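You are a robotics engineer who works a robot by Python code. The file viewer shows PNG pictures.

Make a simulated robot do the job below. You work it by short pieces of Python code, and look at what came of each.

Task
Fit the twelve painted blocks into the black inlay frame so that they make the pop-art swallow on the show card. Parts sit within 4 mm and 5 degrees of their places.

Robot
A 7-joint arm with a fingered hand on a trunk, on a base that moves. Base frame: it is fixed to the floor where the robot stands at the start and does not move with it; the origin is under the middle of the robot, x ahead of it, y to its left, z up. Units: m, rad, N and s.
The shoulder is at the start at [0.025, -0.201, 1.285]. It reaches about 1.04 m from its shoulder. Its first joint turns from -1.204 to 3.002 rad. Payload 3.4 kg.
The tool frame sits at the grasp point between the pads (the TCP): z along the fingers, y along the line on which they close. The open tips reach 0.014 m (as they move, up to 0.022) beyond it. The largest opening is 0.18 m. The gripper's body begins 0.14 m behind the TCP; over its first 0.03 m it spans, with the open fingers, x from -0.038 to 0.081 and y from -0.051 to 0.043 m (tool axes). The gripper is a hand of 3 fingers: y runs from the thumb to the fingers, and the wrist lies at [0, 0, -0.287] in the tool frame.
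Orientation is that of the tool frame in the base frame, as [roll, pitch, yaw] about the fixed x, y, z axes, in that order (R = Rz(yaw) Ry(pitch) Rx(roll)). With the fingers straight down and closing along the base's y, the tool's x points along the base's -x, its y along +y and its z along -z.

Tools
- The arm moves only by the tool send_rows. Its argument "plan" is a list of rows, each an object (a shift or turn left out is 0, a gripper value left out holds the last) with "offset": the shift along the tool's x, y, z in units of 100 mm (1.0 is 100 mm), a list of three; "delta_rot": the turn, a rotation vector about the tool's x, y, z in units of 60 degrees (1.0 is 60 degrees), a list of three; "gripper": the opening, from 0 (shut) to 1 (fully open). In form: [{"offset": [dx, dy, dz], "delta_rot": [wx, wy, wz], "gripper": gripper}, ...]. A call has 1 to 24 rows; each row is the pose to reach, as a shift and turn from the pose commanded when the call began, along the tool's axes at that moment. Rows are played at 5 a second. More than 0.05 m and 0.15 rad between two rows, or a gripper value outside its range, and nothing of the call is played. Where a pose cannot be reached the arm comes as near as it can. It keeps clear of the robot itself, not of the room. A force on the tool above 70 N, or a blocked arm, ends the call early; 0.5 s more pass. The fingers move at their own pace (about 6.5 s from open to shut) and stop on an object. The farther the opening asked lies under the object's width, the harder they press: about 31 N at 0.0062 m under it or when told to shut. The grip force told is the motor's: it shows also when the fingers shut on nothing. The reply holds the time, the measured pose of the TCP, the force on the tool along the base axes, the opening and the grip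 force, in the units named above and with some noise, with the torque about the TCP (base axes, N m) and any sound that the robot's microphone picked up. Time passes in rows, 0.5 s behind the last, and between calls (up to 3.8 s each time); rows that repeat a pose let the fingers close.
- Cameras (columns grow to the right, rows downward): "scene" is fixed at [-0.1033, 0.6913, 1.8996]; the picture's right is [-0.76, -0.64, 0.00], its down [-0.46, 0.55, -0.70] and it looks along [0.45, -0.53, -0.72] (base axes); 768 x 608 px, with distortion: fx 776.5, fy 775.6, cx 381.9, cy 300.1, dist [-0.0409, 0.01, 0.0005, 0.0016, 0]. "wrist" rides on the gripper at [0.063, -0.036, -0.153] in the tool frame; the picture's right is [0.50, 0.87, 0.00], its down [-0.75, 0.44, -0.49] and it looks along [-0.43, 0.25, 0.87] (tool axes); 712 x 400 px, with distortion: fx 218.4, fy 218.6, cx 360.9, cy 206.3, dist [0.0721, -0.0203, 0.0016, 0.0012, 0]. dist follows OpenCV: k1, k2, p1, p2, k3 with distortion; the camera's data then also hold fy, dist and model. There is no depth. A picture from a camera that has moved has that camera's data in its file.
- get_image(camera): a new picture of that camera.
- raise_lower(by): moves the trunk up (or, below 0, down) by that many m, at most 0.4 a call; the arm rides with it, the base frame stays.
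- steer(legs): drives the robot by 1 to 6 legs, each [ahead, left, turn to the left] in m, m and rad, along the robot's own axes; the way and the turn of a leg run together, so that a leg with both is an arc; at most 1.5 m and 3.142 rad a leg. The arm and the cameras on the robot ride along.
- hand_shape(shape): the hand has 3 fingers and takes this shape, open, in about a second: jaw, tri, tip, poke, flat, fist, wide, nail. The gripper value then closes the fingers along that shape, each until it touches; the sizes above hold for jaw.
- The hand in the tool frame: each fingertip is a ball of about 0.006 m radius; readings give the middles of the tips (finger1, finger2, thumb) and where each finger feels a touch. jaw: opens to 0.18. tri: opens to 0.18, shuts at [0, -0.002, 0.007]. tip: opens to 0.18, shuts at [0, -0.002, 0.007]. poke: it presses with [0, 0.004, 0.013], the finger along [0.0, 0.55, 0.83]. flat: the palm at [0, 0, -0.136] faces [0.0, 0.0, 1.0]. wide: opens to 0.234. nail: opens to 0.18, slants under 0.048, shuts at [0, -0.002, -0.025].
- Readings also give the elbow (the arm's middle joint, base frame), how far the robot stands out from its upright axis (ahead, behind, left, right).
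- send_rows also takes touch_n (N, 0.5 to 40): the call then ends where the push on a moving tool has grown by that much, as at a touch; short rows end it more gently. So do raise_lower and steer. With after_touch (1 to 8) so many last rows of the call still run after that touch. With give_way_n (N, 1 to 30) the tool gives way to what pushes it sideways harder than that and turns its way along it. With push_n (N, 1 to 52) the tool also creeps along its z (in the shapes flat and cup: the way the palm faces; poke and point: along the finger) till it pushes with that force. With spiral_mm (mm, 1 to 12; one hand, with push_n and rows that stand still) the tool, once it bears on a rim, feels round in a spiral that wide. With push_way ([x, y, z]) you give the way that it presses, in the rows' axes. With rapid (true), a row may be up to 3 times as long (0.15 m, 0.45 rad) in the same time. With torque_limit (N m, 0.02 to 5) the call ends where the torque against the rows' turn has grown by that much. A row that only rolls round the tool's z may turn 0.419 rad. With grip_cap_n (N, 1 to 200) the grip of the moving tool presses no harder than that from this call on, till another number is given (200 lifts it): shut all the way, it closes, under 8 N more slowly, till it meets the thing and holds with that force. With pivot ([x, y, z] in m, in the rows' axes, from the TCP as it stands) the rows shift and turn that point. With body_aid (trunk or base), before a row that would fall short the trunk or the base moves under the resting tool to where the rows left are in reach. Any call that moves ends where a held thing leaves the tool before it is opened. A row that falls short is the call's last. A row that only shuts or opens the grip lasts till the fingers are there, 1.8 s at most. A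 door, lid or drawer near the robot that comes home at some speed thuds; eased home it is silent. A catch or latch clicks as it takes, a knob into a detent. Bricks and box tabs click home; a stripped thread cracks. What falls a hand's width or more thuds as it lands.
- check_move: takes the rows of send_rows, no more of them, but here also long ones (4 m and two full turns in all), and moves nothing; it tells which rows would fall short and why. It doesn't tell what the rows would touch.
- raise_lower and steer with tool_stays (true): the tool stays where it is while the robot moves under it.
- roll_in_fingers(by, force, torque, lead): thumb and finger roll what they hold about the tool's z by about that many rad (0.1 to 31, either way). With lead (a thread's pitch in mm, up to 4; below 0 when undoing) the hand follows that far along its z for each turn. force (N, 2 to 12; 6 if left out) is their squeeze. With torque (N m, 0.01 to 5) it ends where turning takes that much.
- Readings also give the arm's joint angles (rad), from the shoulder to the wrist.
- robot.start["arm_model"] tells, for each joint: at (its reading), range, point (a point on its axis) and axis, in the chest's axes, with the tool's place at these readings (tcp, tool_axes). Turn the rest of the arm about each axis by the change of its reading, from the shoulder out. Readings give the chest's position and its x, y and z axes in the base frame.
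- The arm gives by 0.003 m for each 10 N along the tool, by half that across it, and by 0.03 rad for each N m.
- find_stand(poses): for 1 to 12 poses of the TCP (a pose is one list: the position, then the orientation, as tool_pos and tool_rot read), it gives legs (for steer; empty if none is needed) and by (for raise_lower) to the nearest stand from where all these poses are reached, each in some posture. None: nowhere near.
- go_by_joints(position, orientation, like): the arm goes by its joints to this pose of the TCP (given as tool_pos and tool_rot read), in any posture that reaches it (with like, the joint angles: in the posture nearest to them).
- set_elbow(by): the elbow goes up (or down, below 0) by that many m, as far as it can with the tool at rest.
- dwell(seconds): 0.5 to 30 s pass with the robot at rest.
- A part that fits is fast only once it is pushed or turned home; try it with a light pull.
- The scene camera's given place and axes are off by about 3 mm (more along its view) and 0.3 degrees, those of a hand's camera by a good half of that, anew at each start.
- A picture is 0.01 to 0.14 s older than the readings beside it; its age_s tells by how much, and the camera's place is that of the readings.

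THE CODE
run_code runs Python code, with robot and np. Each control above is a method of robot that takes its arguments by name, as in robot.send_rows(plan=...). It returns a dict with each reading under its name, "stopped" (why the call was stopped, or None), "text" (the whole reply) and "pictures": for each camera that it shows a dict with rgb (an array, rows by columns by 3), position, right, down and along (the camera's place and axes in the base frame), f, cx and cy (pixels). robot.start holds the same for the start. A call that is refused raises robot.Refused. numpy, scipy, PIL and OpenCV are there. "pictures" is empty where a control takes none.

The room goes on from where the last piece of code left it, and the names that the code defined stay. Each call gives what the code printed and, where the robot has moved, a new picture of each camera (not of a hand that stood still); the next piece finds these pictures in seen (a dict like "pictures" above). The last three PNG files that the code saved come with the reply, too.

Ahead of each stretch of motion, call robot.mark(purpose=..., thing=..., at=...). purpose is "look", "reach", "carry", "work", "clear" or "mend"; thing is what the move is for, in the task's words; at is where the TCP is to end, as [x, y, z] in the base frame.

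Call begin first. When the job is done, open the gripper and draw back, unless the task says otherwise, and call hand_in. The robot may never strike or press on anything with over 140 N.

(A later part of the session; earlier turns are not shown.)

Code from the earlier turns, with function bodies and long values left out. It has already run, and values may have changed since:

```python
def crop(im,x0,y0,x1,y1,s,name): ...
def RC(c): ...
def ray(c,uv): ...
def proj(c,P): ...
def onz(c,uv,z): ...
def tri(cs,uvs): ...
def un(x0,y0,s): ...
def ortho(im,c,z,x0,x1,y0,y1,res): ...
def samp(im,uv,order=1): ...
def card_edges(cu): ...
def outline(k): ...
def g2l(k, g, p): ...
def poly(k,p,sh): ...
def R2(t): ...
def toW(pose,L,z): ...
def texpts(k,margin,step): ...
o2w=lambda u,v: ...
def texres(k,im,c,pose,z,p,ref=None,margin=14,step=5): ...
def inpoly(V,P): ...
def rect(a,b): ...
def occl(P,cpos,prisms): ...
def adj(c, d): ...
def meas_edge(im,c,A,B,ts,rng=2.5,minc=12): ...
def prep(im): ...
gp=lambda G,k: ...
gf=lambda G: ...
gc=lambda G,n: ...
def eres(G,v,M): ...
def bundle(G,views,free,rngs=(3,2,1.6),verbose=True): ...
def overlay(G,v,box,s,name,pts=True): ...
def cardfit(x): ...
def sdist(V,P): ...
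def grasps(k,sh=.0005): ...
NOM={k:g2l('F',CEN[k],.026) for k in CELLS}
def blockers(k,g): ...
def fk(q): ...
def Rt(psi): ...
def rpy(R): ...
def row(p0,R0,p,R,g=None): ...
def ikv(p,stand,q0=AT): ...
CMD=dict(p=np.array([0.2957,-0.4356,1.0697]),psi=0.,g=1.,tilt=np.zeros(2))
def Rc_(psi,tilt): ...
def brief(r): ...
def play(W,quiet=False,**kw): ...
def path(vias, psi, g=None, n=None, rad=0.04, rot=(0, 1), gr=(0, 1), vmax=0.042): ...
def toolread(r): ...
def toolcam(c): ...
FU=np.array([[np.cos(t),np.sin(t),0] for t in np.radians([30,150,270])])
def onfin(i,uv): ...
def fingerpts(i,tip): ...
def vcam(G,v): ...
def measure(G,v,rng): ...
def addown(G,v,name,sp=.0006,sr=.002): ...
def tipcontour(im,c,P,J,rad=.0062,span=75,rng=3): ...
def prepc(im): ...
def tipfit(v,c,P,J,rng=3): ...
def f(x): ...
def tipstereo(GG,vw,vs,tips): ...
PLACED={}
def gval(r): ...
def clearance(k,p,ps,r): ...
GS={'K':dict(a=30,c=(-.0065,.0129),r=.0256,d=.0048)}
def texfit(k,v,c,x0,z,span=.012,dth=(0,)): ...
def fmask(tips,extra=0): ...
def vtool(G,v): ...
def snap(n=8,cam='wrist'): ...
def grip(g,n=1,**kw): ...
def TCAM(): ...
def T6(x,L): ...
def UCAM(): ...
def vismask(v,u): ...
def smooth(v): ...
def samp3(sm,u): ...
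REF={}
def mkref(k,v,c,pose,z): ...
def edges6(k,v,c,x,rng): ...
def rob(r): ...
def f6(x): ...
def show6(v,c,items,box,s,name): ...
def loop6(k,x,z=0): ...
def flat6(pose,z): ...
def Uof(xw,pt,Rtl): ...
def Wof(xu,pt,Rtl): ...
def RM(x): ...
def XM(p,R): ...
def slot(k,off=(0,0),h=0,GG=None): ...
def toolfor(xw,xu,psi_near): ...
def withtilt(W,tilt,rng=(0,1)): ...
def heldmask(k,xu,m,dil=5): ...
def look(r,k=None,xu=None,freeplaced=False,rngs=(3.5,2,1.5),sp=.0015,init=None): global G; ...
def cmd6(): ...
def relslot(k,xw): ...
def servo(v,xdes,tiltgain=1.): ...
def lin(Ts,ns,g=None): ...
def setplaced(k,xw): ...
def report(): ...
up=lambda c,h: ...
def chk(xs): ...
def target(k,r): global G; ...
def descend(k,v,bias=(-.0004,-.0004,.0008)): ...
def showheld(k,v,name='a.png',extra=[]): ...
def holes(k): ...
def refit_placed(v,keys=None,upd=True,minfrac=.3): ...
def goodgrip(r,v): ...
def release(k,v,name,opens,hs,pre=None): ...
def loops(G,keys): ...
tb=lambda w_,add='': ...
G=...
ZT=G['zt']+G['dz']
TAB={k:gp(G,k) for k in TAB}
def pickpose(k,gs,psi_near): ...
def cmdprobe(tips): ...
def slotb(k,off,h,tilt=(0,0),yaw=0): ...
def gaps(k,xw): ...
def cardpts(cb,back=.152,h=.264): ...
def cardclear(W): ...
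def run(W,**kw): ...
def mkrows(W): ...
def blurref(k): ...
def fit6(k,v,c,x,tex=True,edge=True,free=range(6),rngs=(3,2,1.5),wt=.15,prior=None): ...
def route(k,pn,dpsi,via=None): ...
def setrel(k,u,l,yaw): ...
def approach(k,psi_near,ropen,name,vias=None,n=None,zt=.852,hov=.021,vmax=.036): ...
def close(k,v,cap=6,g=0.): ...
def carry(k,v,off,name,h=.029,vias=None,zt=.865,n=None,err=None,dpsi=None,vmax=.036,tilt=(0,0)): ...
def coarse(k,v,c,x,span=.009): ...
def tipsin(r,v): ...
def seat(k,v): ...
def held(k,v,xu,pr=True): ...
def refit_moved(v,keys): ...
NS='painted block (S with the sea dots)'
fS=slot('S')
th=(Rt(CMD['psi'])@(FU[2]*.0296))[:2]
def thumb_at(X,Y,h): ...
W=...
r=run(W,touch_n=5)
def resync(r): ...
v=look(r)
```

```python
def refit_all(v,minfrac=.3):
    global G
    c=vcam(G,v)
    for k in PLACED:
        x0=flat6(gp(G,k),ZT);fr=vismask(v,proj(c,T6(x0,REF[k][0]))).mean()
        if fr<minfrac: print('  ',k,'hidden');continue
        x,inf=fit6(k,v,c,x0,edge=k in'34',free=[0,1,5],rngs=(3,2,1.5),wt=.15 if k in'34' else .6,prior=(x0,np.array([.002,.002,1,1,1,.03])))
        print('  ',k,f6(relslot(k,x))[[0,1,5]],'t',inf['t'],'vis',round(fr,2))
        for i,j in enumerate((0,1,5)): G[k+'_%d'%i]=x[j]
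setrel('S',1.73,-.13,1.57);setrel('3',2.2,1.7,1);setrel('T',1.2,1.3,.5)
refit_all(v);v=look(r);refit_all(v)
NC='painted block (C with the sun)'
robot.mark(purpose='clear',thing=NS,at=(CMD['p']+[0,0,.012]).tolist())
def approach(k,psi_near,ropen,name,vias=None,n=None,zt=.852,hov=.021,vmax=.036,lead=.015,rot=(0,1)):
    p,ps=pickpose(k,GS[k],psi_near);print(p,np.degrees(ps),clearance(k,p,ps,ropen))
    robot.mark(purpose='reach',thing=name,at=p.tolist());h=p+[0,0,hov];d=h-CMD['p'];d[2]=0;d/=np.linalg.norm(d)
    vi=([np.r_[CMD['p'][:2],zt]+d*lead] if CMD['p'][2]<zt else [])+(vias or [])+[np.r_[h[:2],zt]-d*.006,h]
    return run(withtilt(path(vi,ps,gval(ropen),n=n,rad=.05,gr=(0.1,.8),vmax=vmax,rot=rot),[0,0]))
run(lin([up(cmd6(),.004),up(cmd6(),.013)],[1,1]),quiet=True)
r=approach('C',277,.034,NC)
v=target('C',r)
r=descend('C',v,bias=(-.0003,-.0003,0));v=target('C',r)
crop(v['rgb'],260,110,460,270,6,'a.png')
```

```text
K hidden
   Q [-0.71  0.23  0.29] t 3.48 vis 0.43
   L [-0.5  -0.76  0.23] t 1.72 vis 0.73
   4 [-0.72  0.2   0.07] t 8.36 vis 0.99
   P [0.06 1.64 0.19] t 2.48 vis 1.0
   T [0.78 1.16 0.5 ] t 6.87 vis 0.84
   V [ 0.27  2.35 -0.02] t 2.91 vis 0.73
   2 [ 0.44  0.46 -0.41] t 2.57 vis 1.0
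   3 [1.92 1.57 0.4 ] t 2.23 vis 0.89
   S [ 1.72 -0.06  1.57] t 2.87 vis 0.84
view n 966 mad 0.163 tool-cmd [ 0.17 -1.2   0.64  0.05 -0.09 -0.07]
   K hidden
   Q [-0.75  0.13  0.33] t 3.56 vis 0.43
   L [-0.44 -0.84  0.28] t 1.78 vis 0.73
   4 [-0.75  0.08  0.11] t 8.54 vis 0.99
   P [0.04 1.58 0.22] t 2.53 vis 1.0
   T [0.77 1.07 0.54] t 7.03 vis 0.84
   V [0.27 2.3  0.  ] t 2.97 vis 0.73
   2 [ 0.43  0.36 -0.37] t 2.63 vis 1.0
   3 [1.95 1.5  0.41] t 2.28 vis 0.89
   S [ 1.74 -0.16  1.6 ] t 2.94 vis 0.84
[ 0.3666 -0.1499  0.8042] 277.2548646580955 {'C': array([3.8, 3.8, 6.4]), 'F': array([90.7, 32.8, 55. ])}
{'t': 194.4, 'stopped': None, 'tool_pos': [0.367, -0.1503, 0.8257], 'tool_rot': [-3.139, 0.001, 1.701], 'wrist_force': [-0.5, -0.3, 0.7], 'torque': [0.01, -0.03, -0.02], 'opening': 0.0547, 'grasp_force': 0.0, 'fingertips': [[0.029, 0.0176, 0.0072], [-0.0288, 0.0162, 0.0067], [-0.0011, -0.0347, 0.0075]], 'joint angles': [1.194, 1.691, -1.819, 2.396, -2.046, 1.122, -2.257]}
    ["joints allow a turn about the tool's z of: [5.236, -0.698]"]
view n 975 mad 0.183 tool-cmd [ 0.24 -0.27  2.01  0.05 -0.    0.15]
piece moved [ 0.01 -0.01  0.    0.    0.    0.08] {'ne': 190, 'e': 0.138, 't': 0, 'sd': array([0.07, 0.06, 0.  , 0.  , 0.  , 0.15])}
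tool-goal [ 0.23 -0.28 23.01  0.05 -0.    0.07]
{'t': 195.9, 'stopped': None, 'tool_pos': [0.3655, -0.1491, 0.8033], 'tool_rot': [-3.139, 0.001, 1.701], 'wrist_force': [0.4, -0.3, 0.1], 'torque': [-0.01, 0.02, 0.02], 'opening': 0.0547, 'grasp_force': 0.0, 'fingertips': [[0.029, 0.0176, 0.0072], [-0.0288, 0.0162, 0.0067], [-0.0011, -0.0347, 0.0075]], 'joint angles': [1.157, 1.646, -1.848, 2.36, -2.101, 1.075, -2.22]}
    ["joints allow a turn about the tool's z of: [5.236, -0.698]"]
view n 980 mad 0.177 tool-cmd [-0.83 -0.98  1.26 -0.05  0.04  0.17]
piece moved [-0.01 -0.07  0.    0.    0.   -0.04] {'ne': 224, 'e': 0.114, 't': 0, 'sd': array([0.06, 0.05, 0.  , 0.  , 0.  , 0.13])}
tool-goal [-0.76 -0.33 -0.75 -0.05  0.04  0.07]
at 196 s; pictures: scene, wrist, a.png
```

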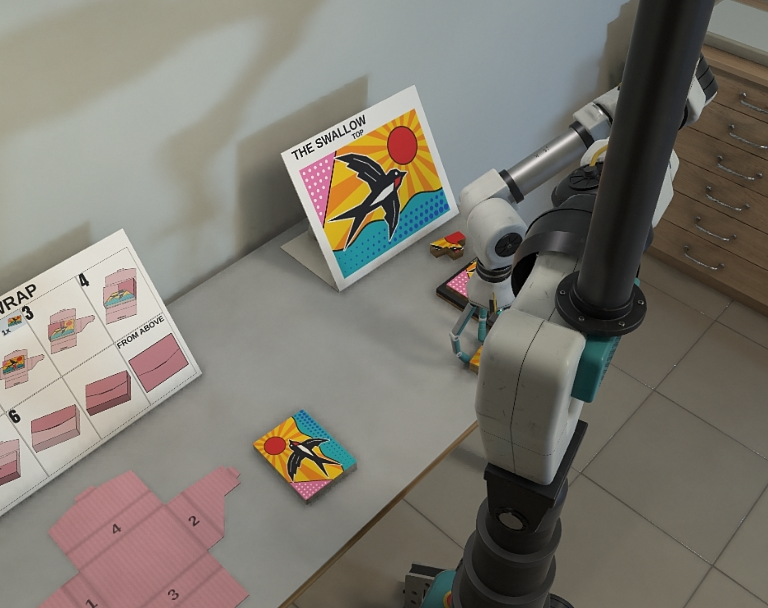

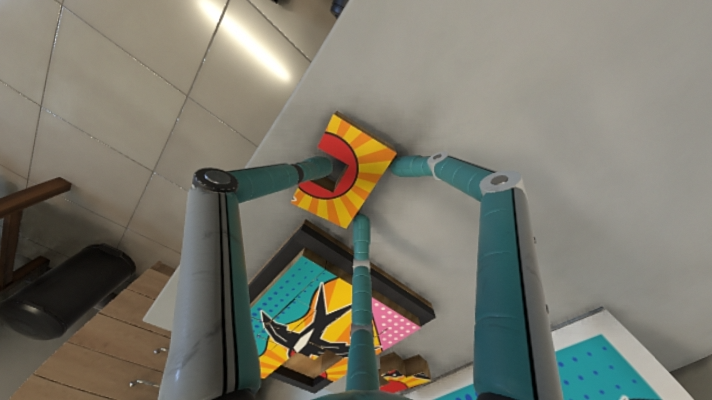

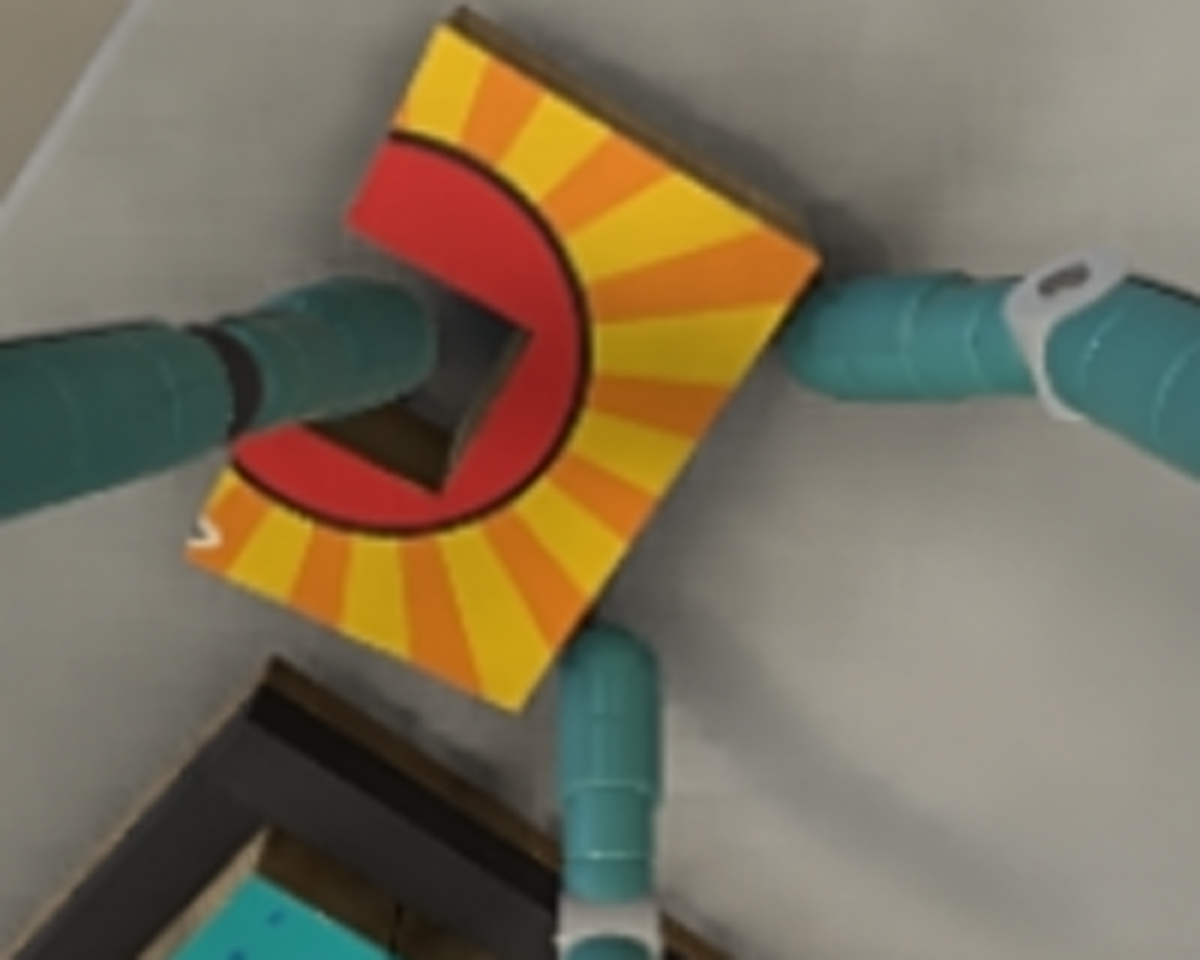

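```python
r,v=close('C',v,8)
print(goodgrip(r,v))
print(r['text'][:900])
```

```text
{'t': 198.1, 'stopped': None, 'tool_pos': [0.3664, -0.1489, 0.8034], 'tool_rot': [-3.139, 0.001, 1.701], 'wrist_force': [0.7, -0.5, 0.5], 'torque': [0.01, 0.02, 0.02], 'opening': 0.0312, 'grasp_force': 8.3, 'fingertips': [[0.0107, 0.0093, 0.0047], [-0.0111, 0.0096, 0.0049], [0.0004, -0.0237, 0.0072]], 'joint angles': [1.157, 1.646, -1.847, 2.36, -2.096, 1.077, -2.222]}
    ['touch: [[0.0109, 0.0059, 0.005], [-0.0112, 0.006, 0.0054], [0.0004, -0.0197, 0.0064]]', "joints allow a turn about the tool's z of: [5.236, -0.698]"]
held [  0.2  -17.2   -2.06   1.55   0.04 180.  ] {'ne': 154, 'e': 0.144, 't': 1.59, 'sd': array([0.06, 0.03, 0.18, 0.21, 0.16, 0.04])}
view n 779 mad 0.186 tool-cmd [-0.79 -0.76  1.78  0.02  0.11  0.24]
piece rel slot (up,left,h,tilt,yaw) [-133.28  261.42   -7.17    0.34   -1.4   100.85]
True
t: 198.1
tool_pos: [0.3664, -0.1489, 0.8034]
tool_rot: [-3.139, 0.001, 1.701]
wrist_force: [0.7, -0.5, 0.5]
torque: [0.01, 0.02, 0.02]
opening: 0.0312
grasp_force: 8.3
shape: jaw
fingertips: [[0.0107, 0.0093, 0.0047], [-0.0111, 0.0096, 0.0049], [0.0004, -0.0237, 0.0072]]
touch: [[0.0109, 0.0059, 0.005], [-0.0112, 0.006, 0.0054], [0.0004, -0.0197, 0.0064]]
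joint angles: [1.157, 1.646, -1.847, 2.36, -2.096, 1.077, -2.222]
elbow: [0.2471, -0.4265, 1.2776]
joints allow a turn about the tool's z of: [5.236, -0.698]
trunk travel left (down, up): [-0.392, 0.15]
robot x, y, heading: [0.1066, 0.1431, 0.202]
stands out: [0.305, 0.285, 0.269, 0.668]
chest position: [0.1136, 0.1403, 1.2868]
chest axes: [[0.9796, 0.2, -0.0182], [-0.1999, 0.9798, 0.0057], [0.0189, -0.002, 0.9998]]
at 198 s; pictures: scene, wrist
```

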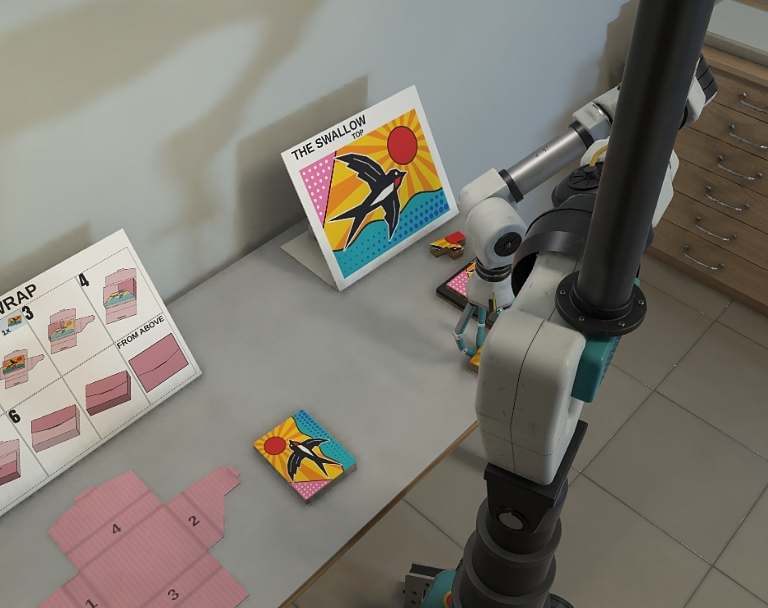

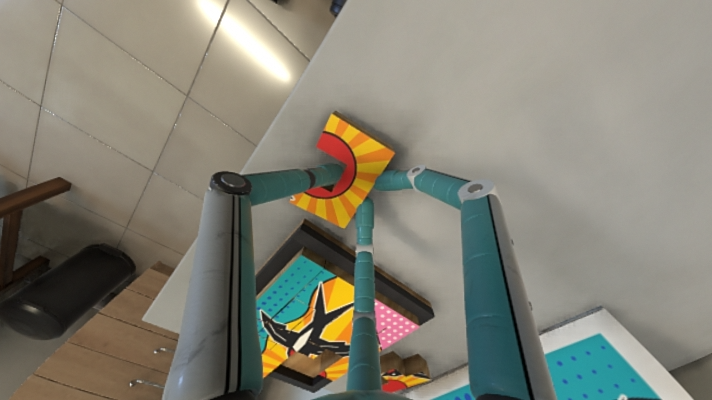

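```python
r,v=carry('C',v,(3.6,0.8),NC,h=.030)
gaps('C',v['xw'])
print(G['ia'],G['ib'],G['sh'])
showheld('C',v,extra=holes('C'))
```

```text
{'t': 201.6, 'stopped': None, 'tool_pos': [0.4709, -0.4372, 0.8415], 'tool_rot': [-3.116, -0.004, -0.058], 'wrist_force': [0.0, 0.0, -1.3], 'torque': [-0.01, -0.01, -0.05], 'opening': 0.0316, 'grasp_force': 8.3, 'fingertips': [[0.0096, 0.0093, 0.0052], [-0.0095, 0.0101, 0.0041], [0.0004, -0.0237, 0.0072]], 'joint angles': [1.365, 1.902, -1.857, 1.602, -1.484, 1.07, -1.649]}
    ['touch: [[0.0099, 0.0064, 0.0047], [-0.0102, 0.0063, 0.0049], [0.0001, -0.0198, 0.0069]]', "joints allow a turn about the tool's z of: [4.712, -1.222]"]
held [  0.17 -17.22  -1.93   3.26   0.66 180.54] {'ne': 156, 'e': 0.128, 't': 2.15, 'sd': array([0.05, 0.02, 0.14, 0.22, 0.12, 0.04])}
view n 738 mad 0.186 tool-cmd [ 1.    0.22  0.41 -0.12 -0.25  0.16]
piece rel slot (up,left,h,tilt,yaw) [ 4.58  1.09 30.51 -1.81 -0.89  0.69]
 bottom centre [4.92 0.4 ] h 30.52
   left ['V gap 2.1 z 8.2', 'F gap 0.2 z 19.6']
   down ['3 gap 3.4 z 7.5']
   right ['F gap -0.4 z 20.3']
   up ['F gap -4.4 z 19.9']
0.0784378087288448 0.10436643052837428 0.0003227800607121479
at 202 s; pictures: scene, wrist, a.png
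```

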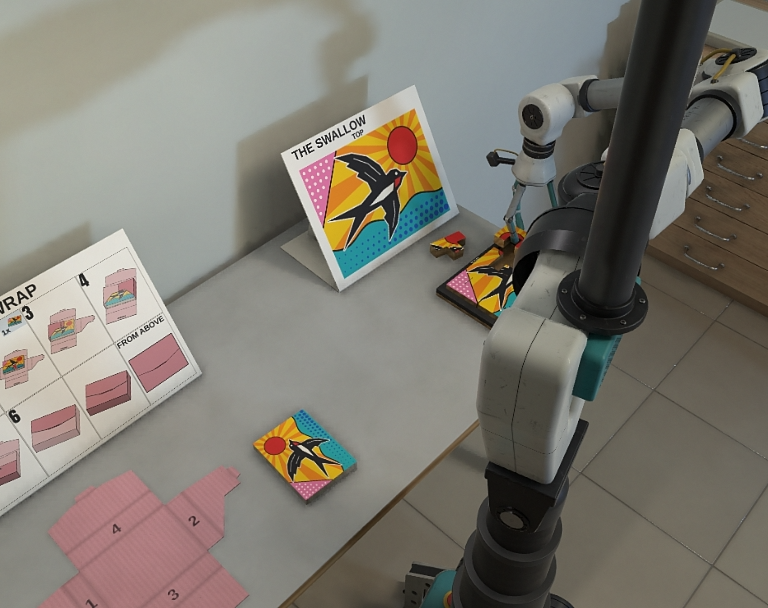

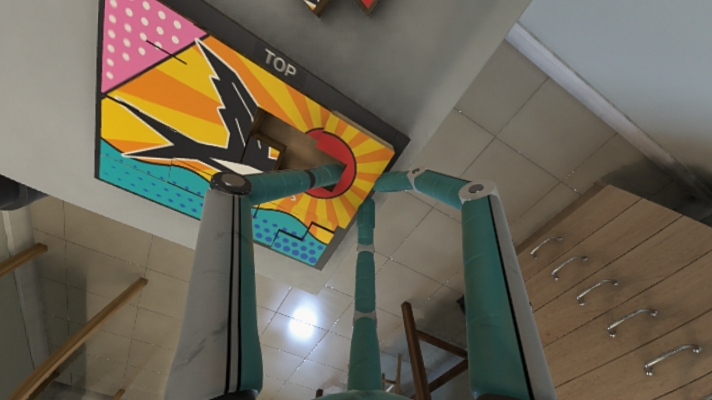

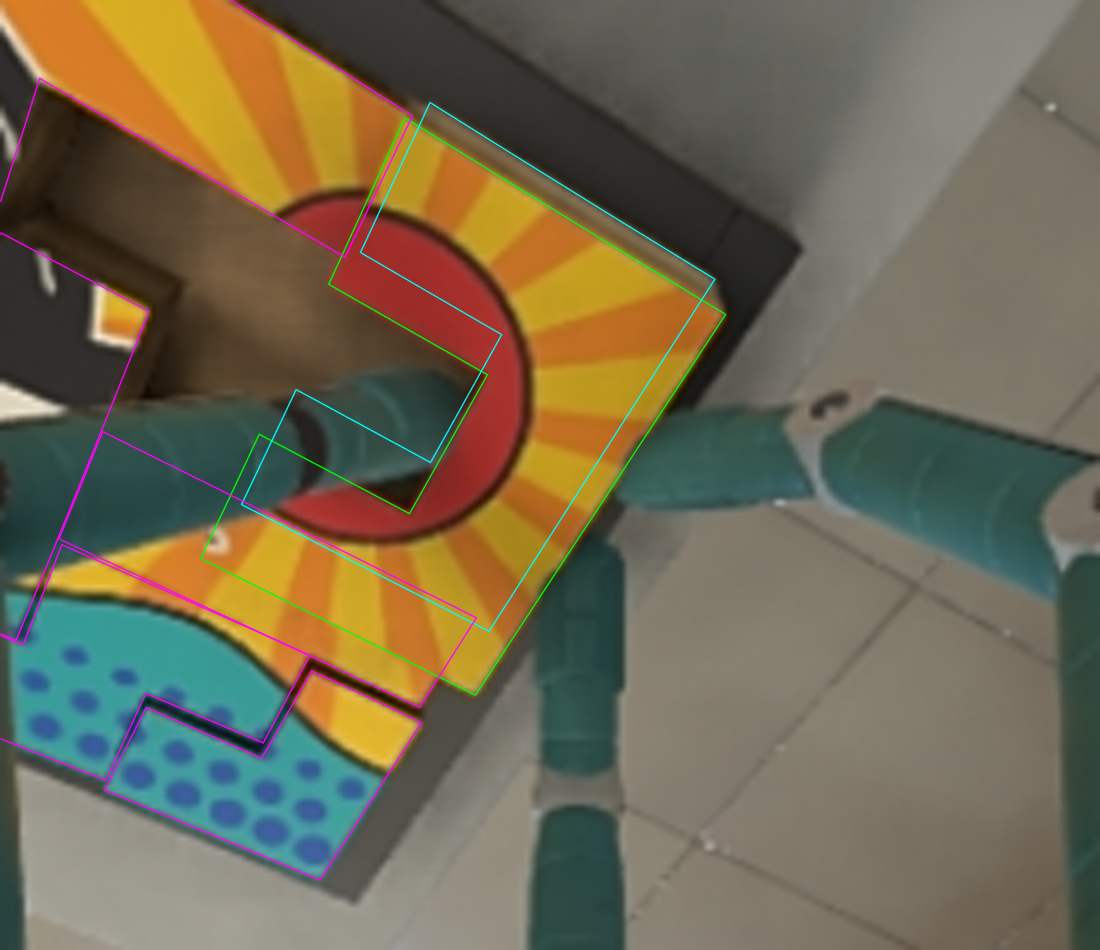

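```python
T1=servo(v,slotb('C',(3.0,0.9),.0235));T2=servo(v,slotb('C',(2.8,0.9),.017));T3=servo(v,slotb('C',(-0.3,0.7),.0135))
r=run(lin([T1,T2,T3],[2,2,3]),touch_n=4)
v=look(r,'C',v['xu'],freeplaced=True);gaps('C',v['xw']);refit_placed(v)
showheld('C',v,extra=holes('C'))
```

```text
{'t': 203.5, 'stopped': None, 'tool_pos': [0.4652, -0.4372, 0.8243], 'tool_rot': [-3.085, 0.014, -0.069], 'wrist_force': [0.1, -0.7, 0.5], 'torque': [0.0, 0.01, 0.04], 'opening': 0.0316, 'grasp_force': 8.0, 'fingertips': [[0.0096, 0.0093, 0.0052], [-0.0095, 0.0101, 0.0041], [0.0004, -0.0237, 0.0072]], 'joint angles': [1.356, 1.881, -1.909, 1.559, -1.424, 1.031, -1.688]}
    ['touch: [[0.0094, 0.0058, 0.0047], [-0.0098, 0.0059, 0.0049], [-0.0003, -0.0182, 0.0074]]', "joints allow a turn about the tool's z of: [4.712, -1.222]"]
held [  0.12 -17.14  -1.98   3.02   0.87 180.02] {'ne': 163, 'e': 0.103, 't': 2.53, 'sd': array([0.05, 0.02, 0.14, 0.22, 0.12, 0.04])}
view n 707 mad 0.148 tool-cmd [-0.09  0.42 -0.29 -0.06 -0.15  0.09]
piece rel slot (up,left,h,tilt,yaw) [-1.35  0.78 12.77  0.29 -0.11 -0.59]
 bottom centre [-1.31  0.89] h 12.77
   left ['V gap 2.1 z -8.8']
   left ['3 gap 1.8 z -8.9']
   down ['3 gap -3.0 z -9.1']
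   right ['F gap 1.2 z 2.1']
   up ['F gap 1.8 z 2.3']
   K [ 0.8   0.74 -0.11] sd [0.01 0.01 0.02] t 3.25 vis 0.79
   Q [-0.74  0.28  0.44] sd [0.01 0.01 0.02] t 2.92 vis 1.0
   L [-0.25 -0.71  0.13] sd [0.02 0.02 0.06] t 2.24 vis 1.0
   4 [-0.49  0.12 -0.25] sd [0.07 0.05 0.19] t 2.84 vis 0.61
   P [0.11 1.6  0.13] sd [0.01 0.01 0.02] t 2.86 vis 1.0
   T [0.87 1.08 0.54] sd [0.01 0.02 0.02] t 3.25 vis 0.5
   V [0.36 2.35 0.01] sd [0.01 0.01 0.02] t 3.35 vis 1.0
   2 [ 0.54  0.4  -0.36] sd [0.04 0.06 0.15] t 2.11 vis 0.62
   3 [-0.04  1.46 -0.46] sd [0.21 0.09 0.43] t 1.21 vis 0.3
   S [ 0.81 -0.02 -0.64] sd [0.03 0.03 0.09] t 2.58 vis 0.57
at 203 s; pictures: scene, wrist, a.png
```

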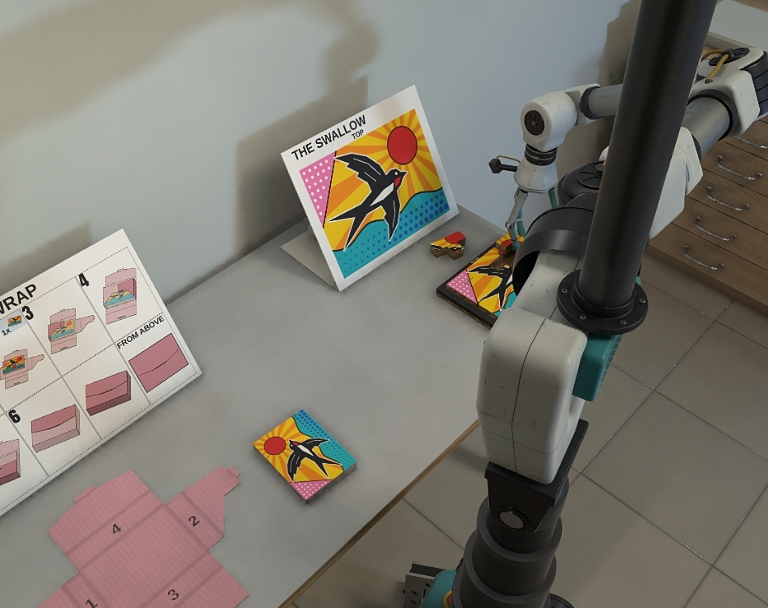

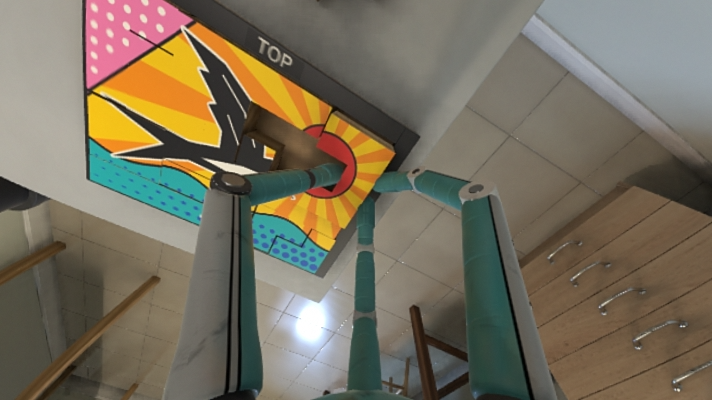

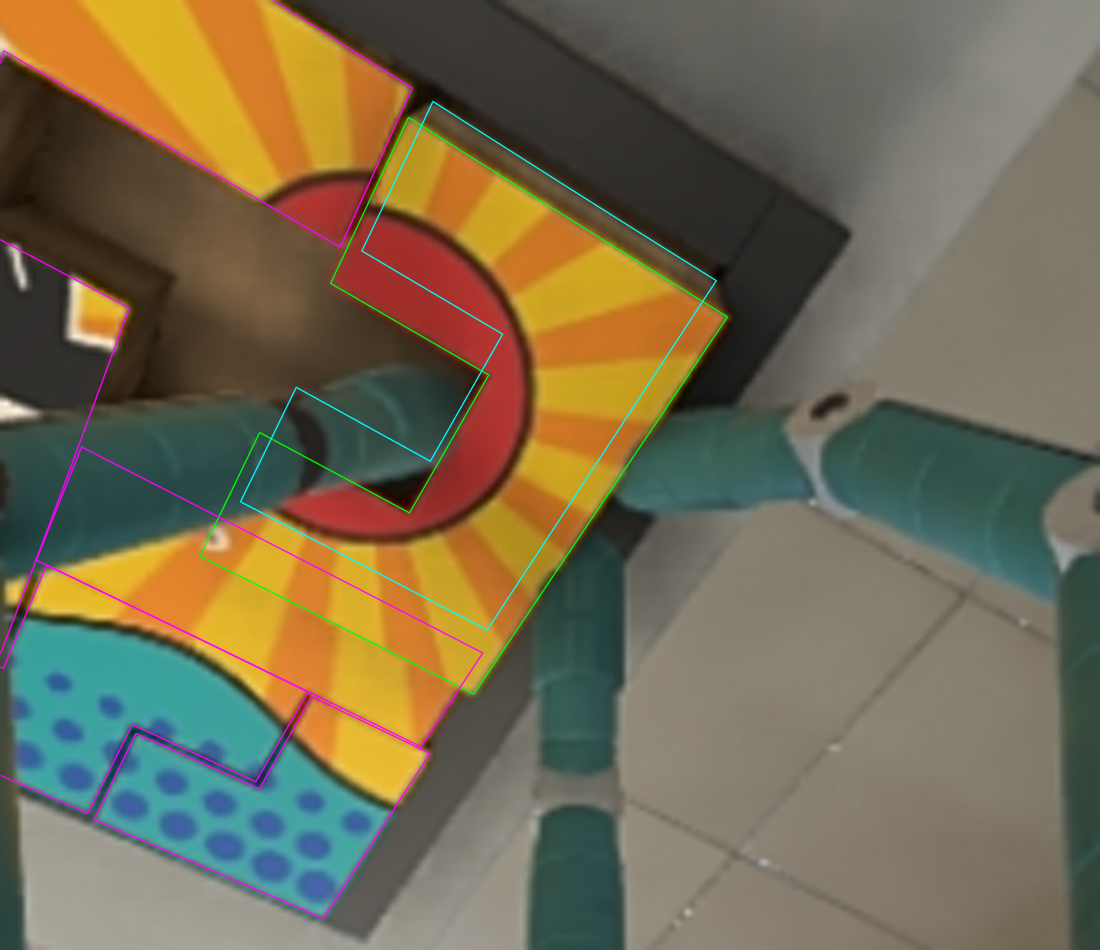

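```python
T1=servo(v,slotb('C',(-0.7,0.6),.0075));T2=servo(v,slotb('C',(0.9,-0.8),.0025))
r=run(lin([T1,T2],[2,3]),touch_n=4)
if r['stopped']: resync(r)
v=look(r,'C',v['xu'],freeplaced=True);gaps('C',v['xw'])
showheld('C',v,extra=holes('C'))
```

```text
{'t': 205.5, 'stopped': None, 'tool_pos': [0.4666, -0.4401, 0.8128], 'tool_rot': [-3.091, 0.021, -0.059], 'wrist_force': [-0.1, -0.3, -0.7], 'torque': [-0.06, 0.0, 0.02], 'opening': 0.0309, 'grasp_force': 7.7, 'fingertips': [[0.0096, 0.0093, 0.0052], [-0.0095, 0.0101, 0.0041], [0.0004, -0.0237, 0.0072]], 'joint angles': [1.347, 1.854, -1.929, 1.536, -1.417, 1.012, -1.696]}
    ['touch: [[0.0093, 0.0054, 0.0053], [-0.0099, 0.0058, 0.0049], [0.0, -0.0187, 0.0061]]', "joints allow a turn about the tool's z of: [4.712, -1.222]"]
held [  0.2  -17.18  -1.81   2.82   1.33 180.21] {'ne': 144, 'e': 0.126, 't': 2.51, 'sd': array([0.07, 0.03, 0.2 , 0.22, 0.17, 0.04])}
view n 756 mad 0.202 tool-cmd [-0.18  0.61 -0.87 -0.2   0.24 -0.01]
piece rel slot (up,left,h,tilt,yaw) [ 0.75 -0.58  2.04  0.03 -0.08  0.08]
 bottom centre [ 0.78 -0.57] h 2.04
   left ['V gap 3.3 z -19.6']
   down ['3 gap 1.3 z -19.7']
   right ['F gap 0.1 z -8.5']
   up ['F gap -0.0 z -8.4']
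at 206 s; pictures: scene, wrist, a.png
```

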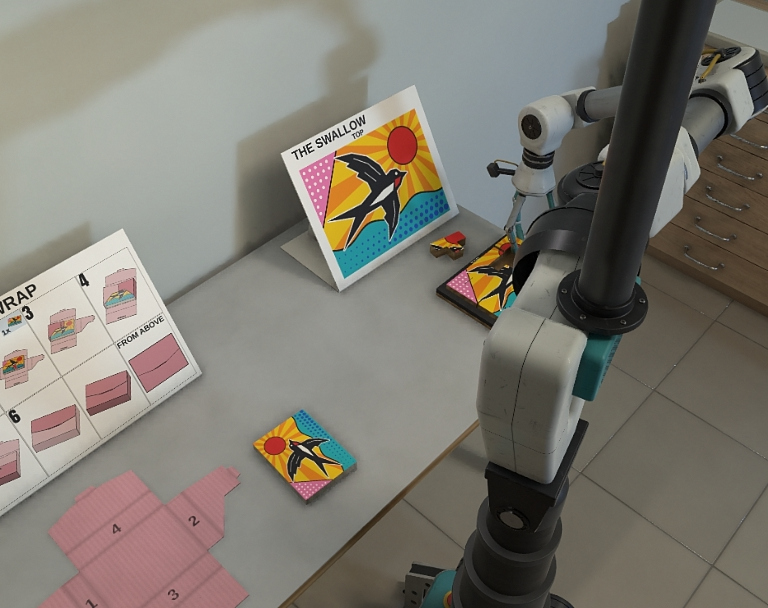

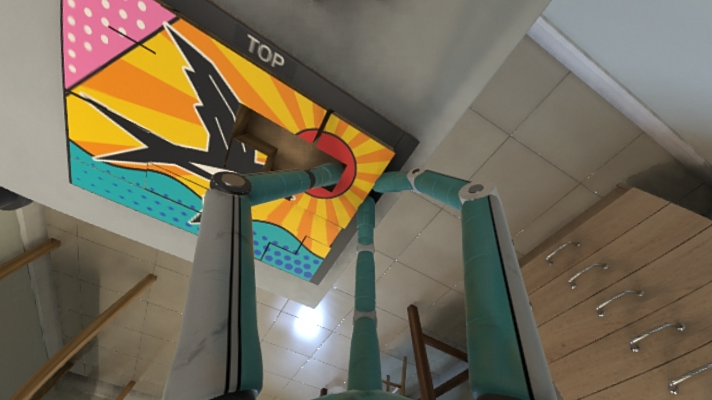

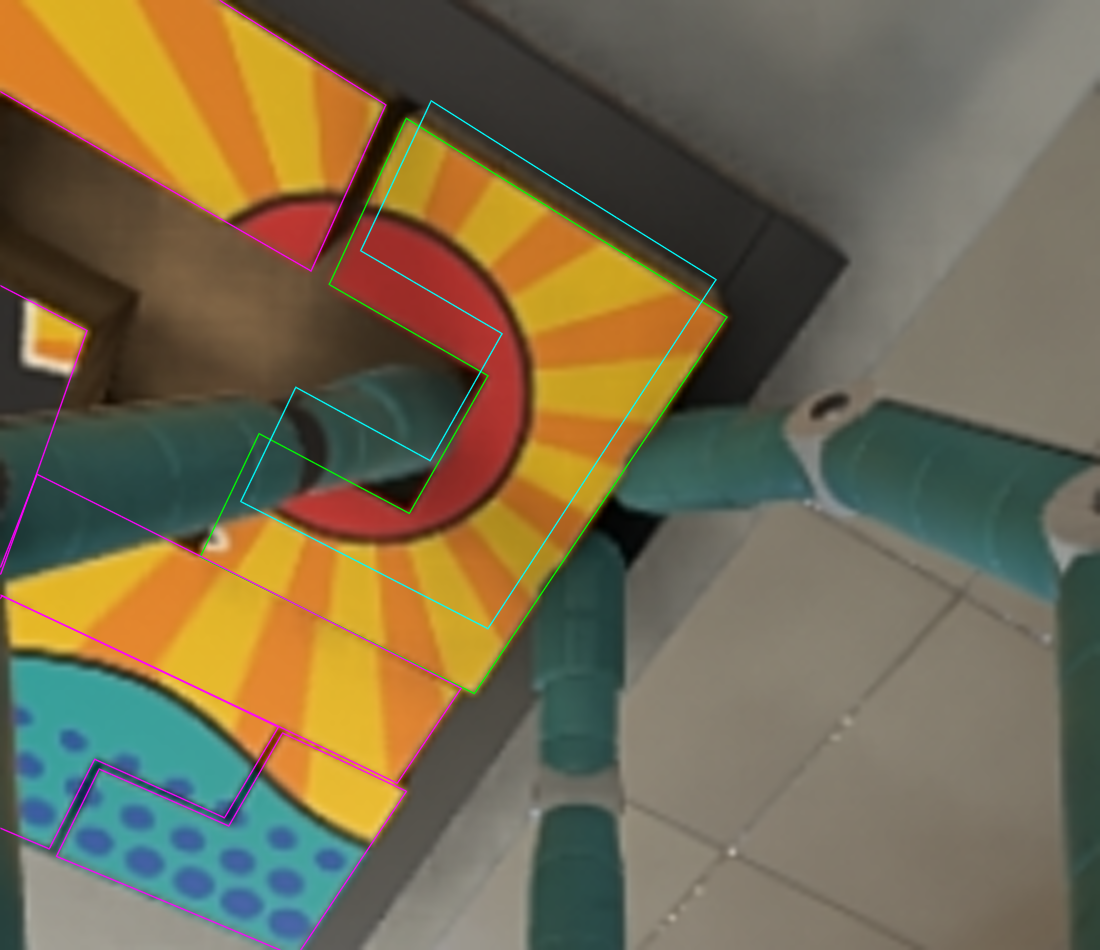

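```python
r,v=release('C',v,NC,[.039,.045,.048],[0,.002,.004,.009,.016,.024])
seat('C',v)
print(TAB)
overlay(G,v,(40,0,460,300),3,'a.png',False)
```

```text
{'t': 207.8, 'stopped': None, 'tool_pos': [0.4665, -0.44, 0.8371], 'tool_rot': [-3.091, 0.023, -0.06], 'wrist_force': [-0.1, 0.1, 0.2], 'torque': [-0.02, 0.0, 0.03], 'opening': 0.0481, 'grasp_force': 0.0, 'fingertips': [[0.0265, 0.0156, 0.0069], [-0.0265, 0.0164, 0.0078], [-0.0001, -0.0295, 0.0073]], 'joint angles': [1.349, 1.894, -1.854, 1.567, -1.435, 1.086, -1.691]}
    ["joints allow a turn about the tool's z of: [4.712, -1.222]"]
view n 863 mad 0.118 tool-cmd [ 0.16 -0.35  0.   -0.11  0.15 -0.01]
   K [ 0.89  0.76 -0.12] sd [0.01 0.01 0.02] t 2.95 vis 0.84
   Q [-0.68  0.37  0.36] sd [0.01 0.01 0.02] t 3.15 vis 1.0
   L [-0.39 -0.68  0.07] sd [0.02 0.02 0.07] t 2.21 vis 1.0
   4 [-0.51  0.23 -0.37] sd [0.07 0.08 0.34] t 2.01 vis 0.36
   P [0.19 1.64 0.13] sd [0.01 0.01 0.02] t 2.58 vis 1.0
   T [0.87 1.15 0.52] sd [0.01 0.02 0.02] t 3.19 vis 0.52
   V [ 0.39  2.38 -0.05] sd [0.01 0.01 0.02] t 3.06 vis 1.0
   2 [ 0.53  0.55 -0.46] sd [0.06 0.07 0.2 ] t 2.01 vis 0.39
   3 [-0.6   1.41 -0.58] sd [0.15 0.05 0.27] t 1.25 vis 0.66
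   S [ 0.64  0.08 -0.68] sd [0.03 0.03 0.08] t 2.51 vis 0.7
   C [0.96 0.48 0.05] sd [0.01 0.02 0.04] t 2.28 vis 0.88
C 6dof [ 0.85  0.47 -0.37 -0.1  -0.27  0.03] 2.22 0.132
{'R': array([ 0.5923, -0.3525,  6.001 ])}
at 208 s; pictures: scene, wrist, a.png
```

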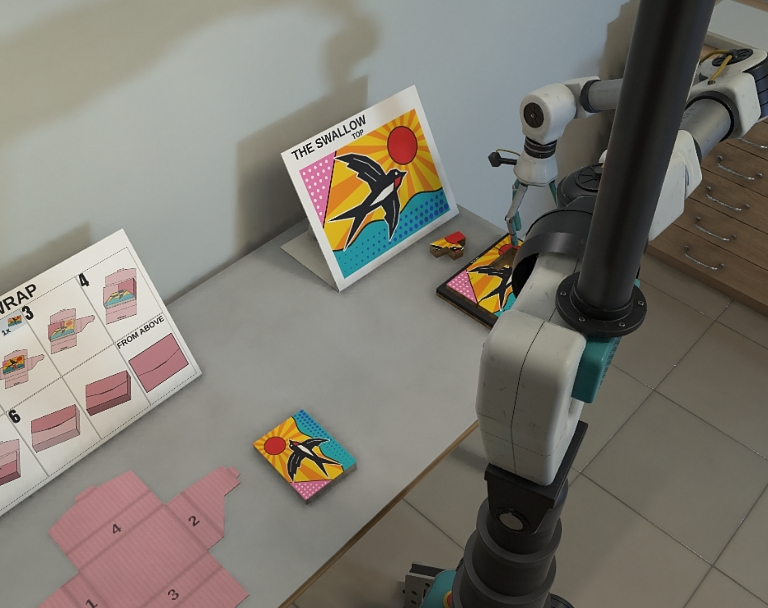

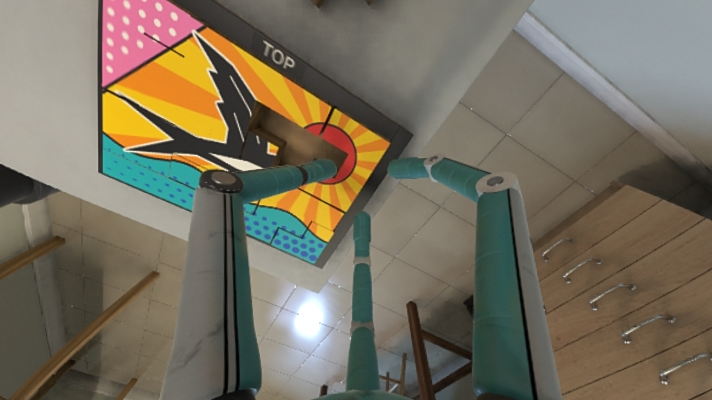

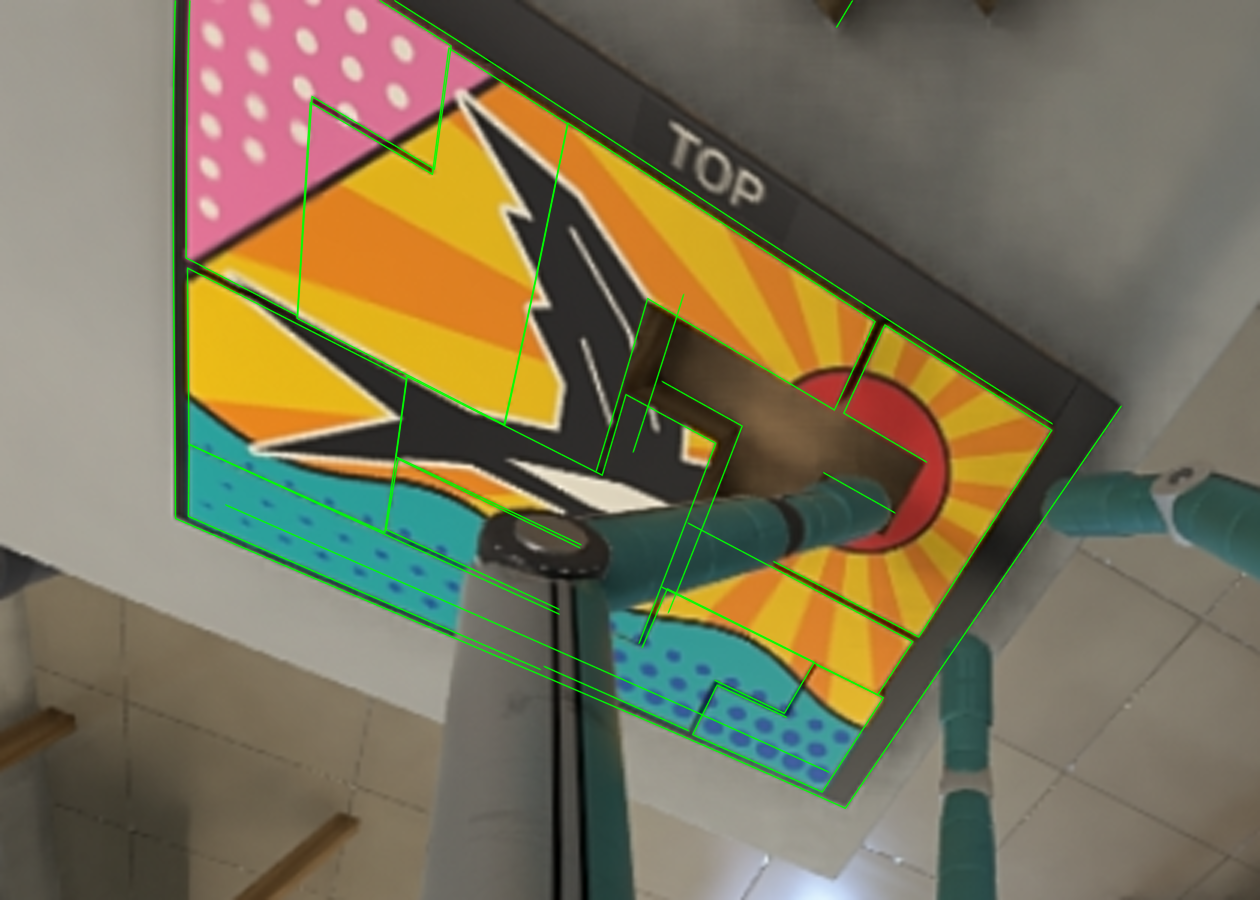

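```python
print(poly('R',.026,G['sh'])*1000, poly('T',.026,G['sh'])*1000, NOM['R'])
```

```text
[[ 19.1772  38.6772]
 [ -6.1772  38.6772]
 [ -6.1772  12.6772]
 [-32.1772  12.6772]
 [-32.1772 -12.6772]
 [ -6.1772 -12.6772]
 [ -6.1772 -38.6772]
 [ 19.1772 -38.6772]] [[ 12.6772  49.0772]
 [-12.6772  49.0772]
 [-12.6772  -2.9228]
 [-38.6772  -2.9228]
 [-38.6772 -28.2772]
 [ 38.6772 -28.2772]
 [ 38.6772  -2.9228]
 [ 12.6772  -2.9228]] [ 0.0325 -0.039 ]
at 208 s; pictures: none, as the robot has not moved
```

```python
GS['R']=dict(a=0,c=(0.0002,0),r=.0256,d=.0038)
for pn in (193,73):
    route('R',pn,12.7)
    p,ps=pickpose('R',GS['R'],pn)
    print(cardclear(np.array([[*p,ps,gval(.034)],[*(p+[0,0,.05]),ps,gval(.034)]])))
print(np.degrees(CMD['psi']),CMD)
```

```text
R [194. 207.] every row is in reach {'R': array([7.7, 3.5, 3.5]), 'F': array([93.7, 38.1, 50.9])}
(0.027, 0, 7)
R [74. 87.] every row is in reach {'R': array([3.5, 3.5, 7.7]), 'F': array([38.1, 50.9, 93.7])}
(0.027, 0, 15)
176.3960296301139 {'p': array([ 0.4667, -0.4397,  0.8377]), 'psi': np.float64(3.078691504490963), 'g': np.float64(0.26666666666666666), 'tilt': array([0.0545, 0.0145])}
at 208 s; pictures: scene, wrist
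```

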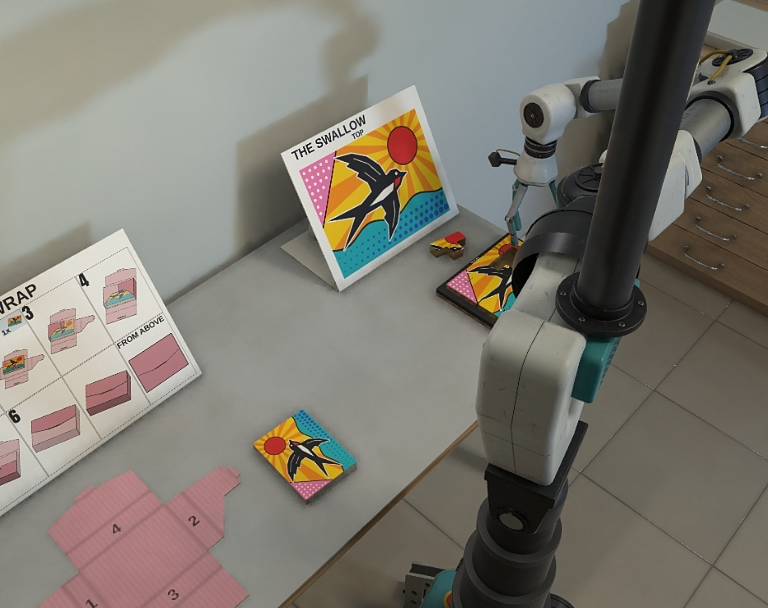

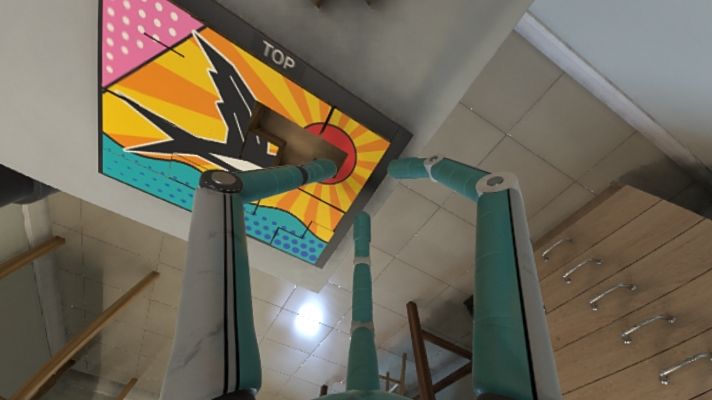

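```python
NR='painted block (T with the head and sun)'
r=approach('R',193,.035,NR,zt=.848)
v=target('R',r)
overlay(G,v,(200,60,520,320),4,'a.png',False)
```

```text
[ 0.5925 -0.3525  0.8049] 193.8294031563998 {'R': array([9.1, 4.2, 4.2]), 'F': array([95. , 37.2, 50.5])}
card clearance (0.037, 7, 7)
{'t': 209.9, 'stopped': None, 'tool_pos': [0.593, -0.3522, 0.8251], 'tool_rot': [-3.139, 0.001, 0.245], 'wrist_force': [0.3, -0.3, -0.1], 'torque': [0.01, 0.01, -0.03], 'opening': 0.0563, 'grasp_force': 0.0, 'fingertips': [[0.0304, 0.0169, 0.0074], [-0.0298, 0.017, 0.0076], [0.0006, -0.0338, 0.0069]], 'joint angles': [1.307, 1.573, -1.737, 1.497, -1.541, 1.124, -1.695]}
    ["joints allow a turn about the tool's z of: [4.712, -1.222]"]
view n 864 mad 0.129 tool-cmd [ 0.07  0.53  0.11 -0.02  0.06  0.16]
piece moved [ 0.05 -0.08  0.    0.    0.    0.1 ] {'ne': 152, 'e': 0.133, 't': 0, 'sd': array([0.09, 0.07, 0.  , 0.  , 0.  , 0.17])}
tool-goal [ 0.02  0.61 21.11 -0.02  0.06  0.06]
at 210 s; pictures: scene, wrist, a.png
```

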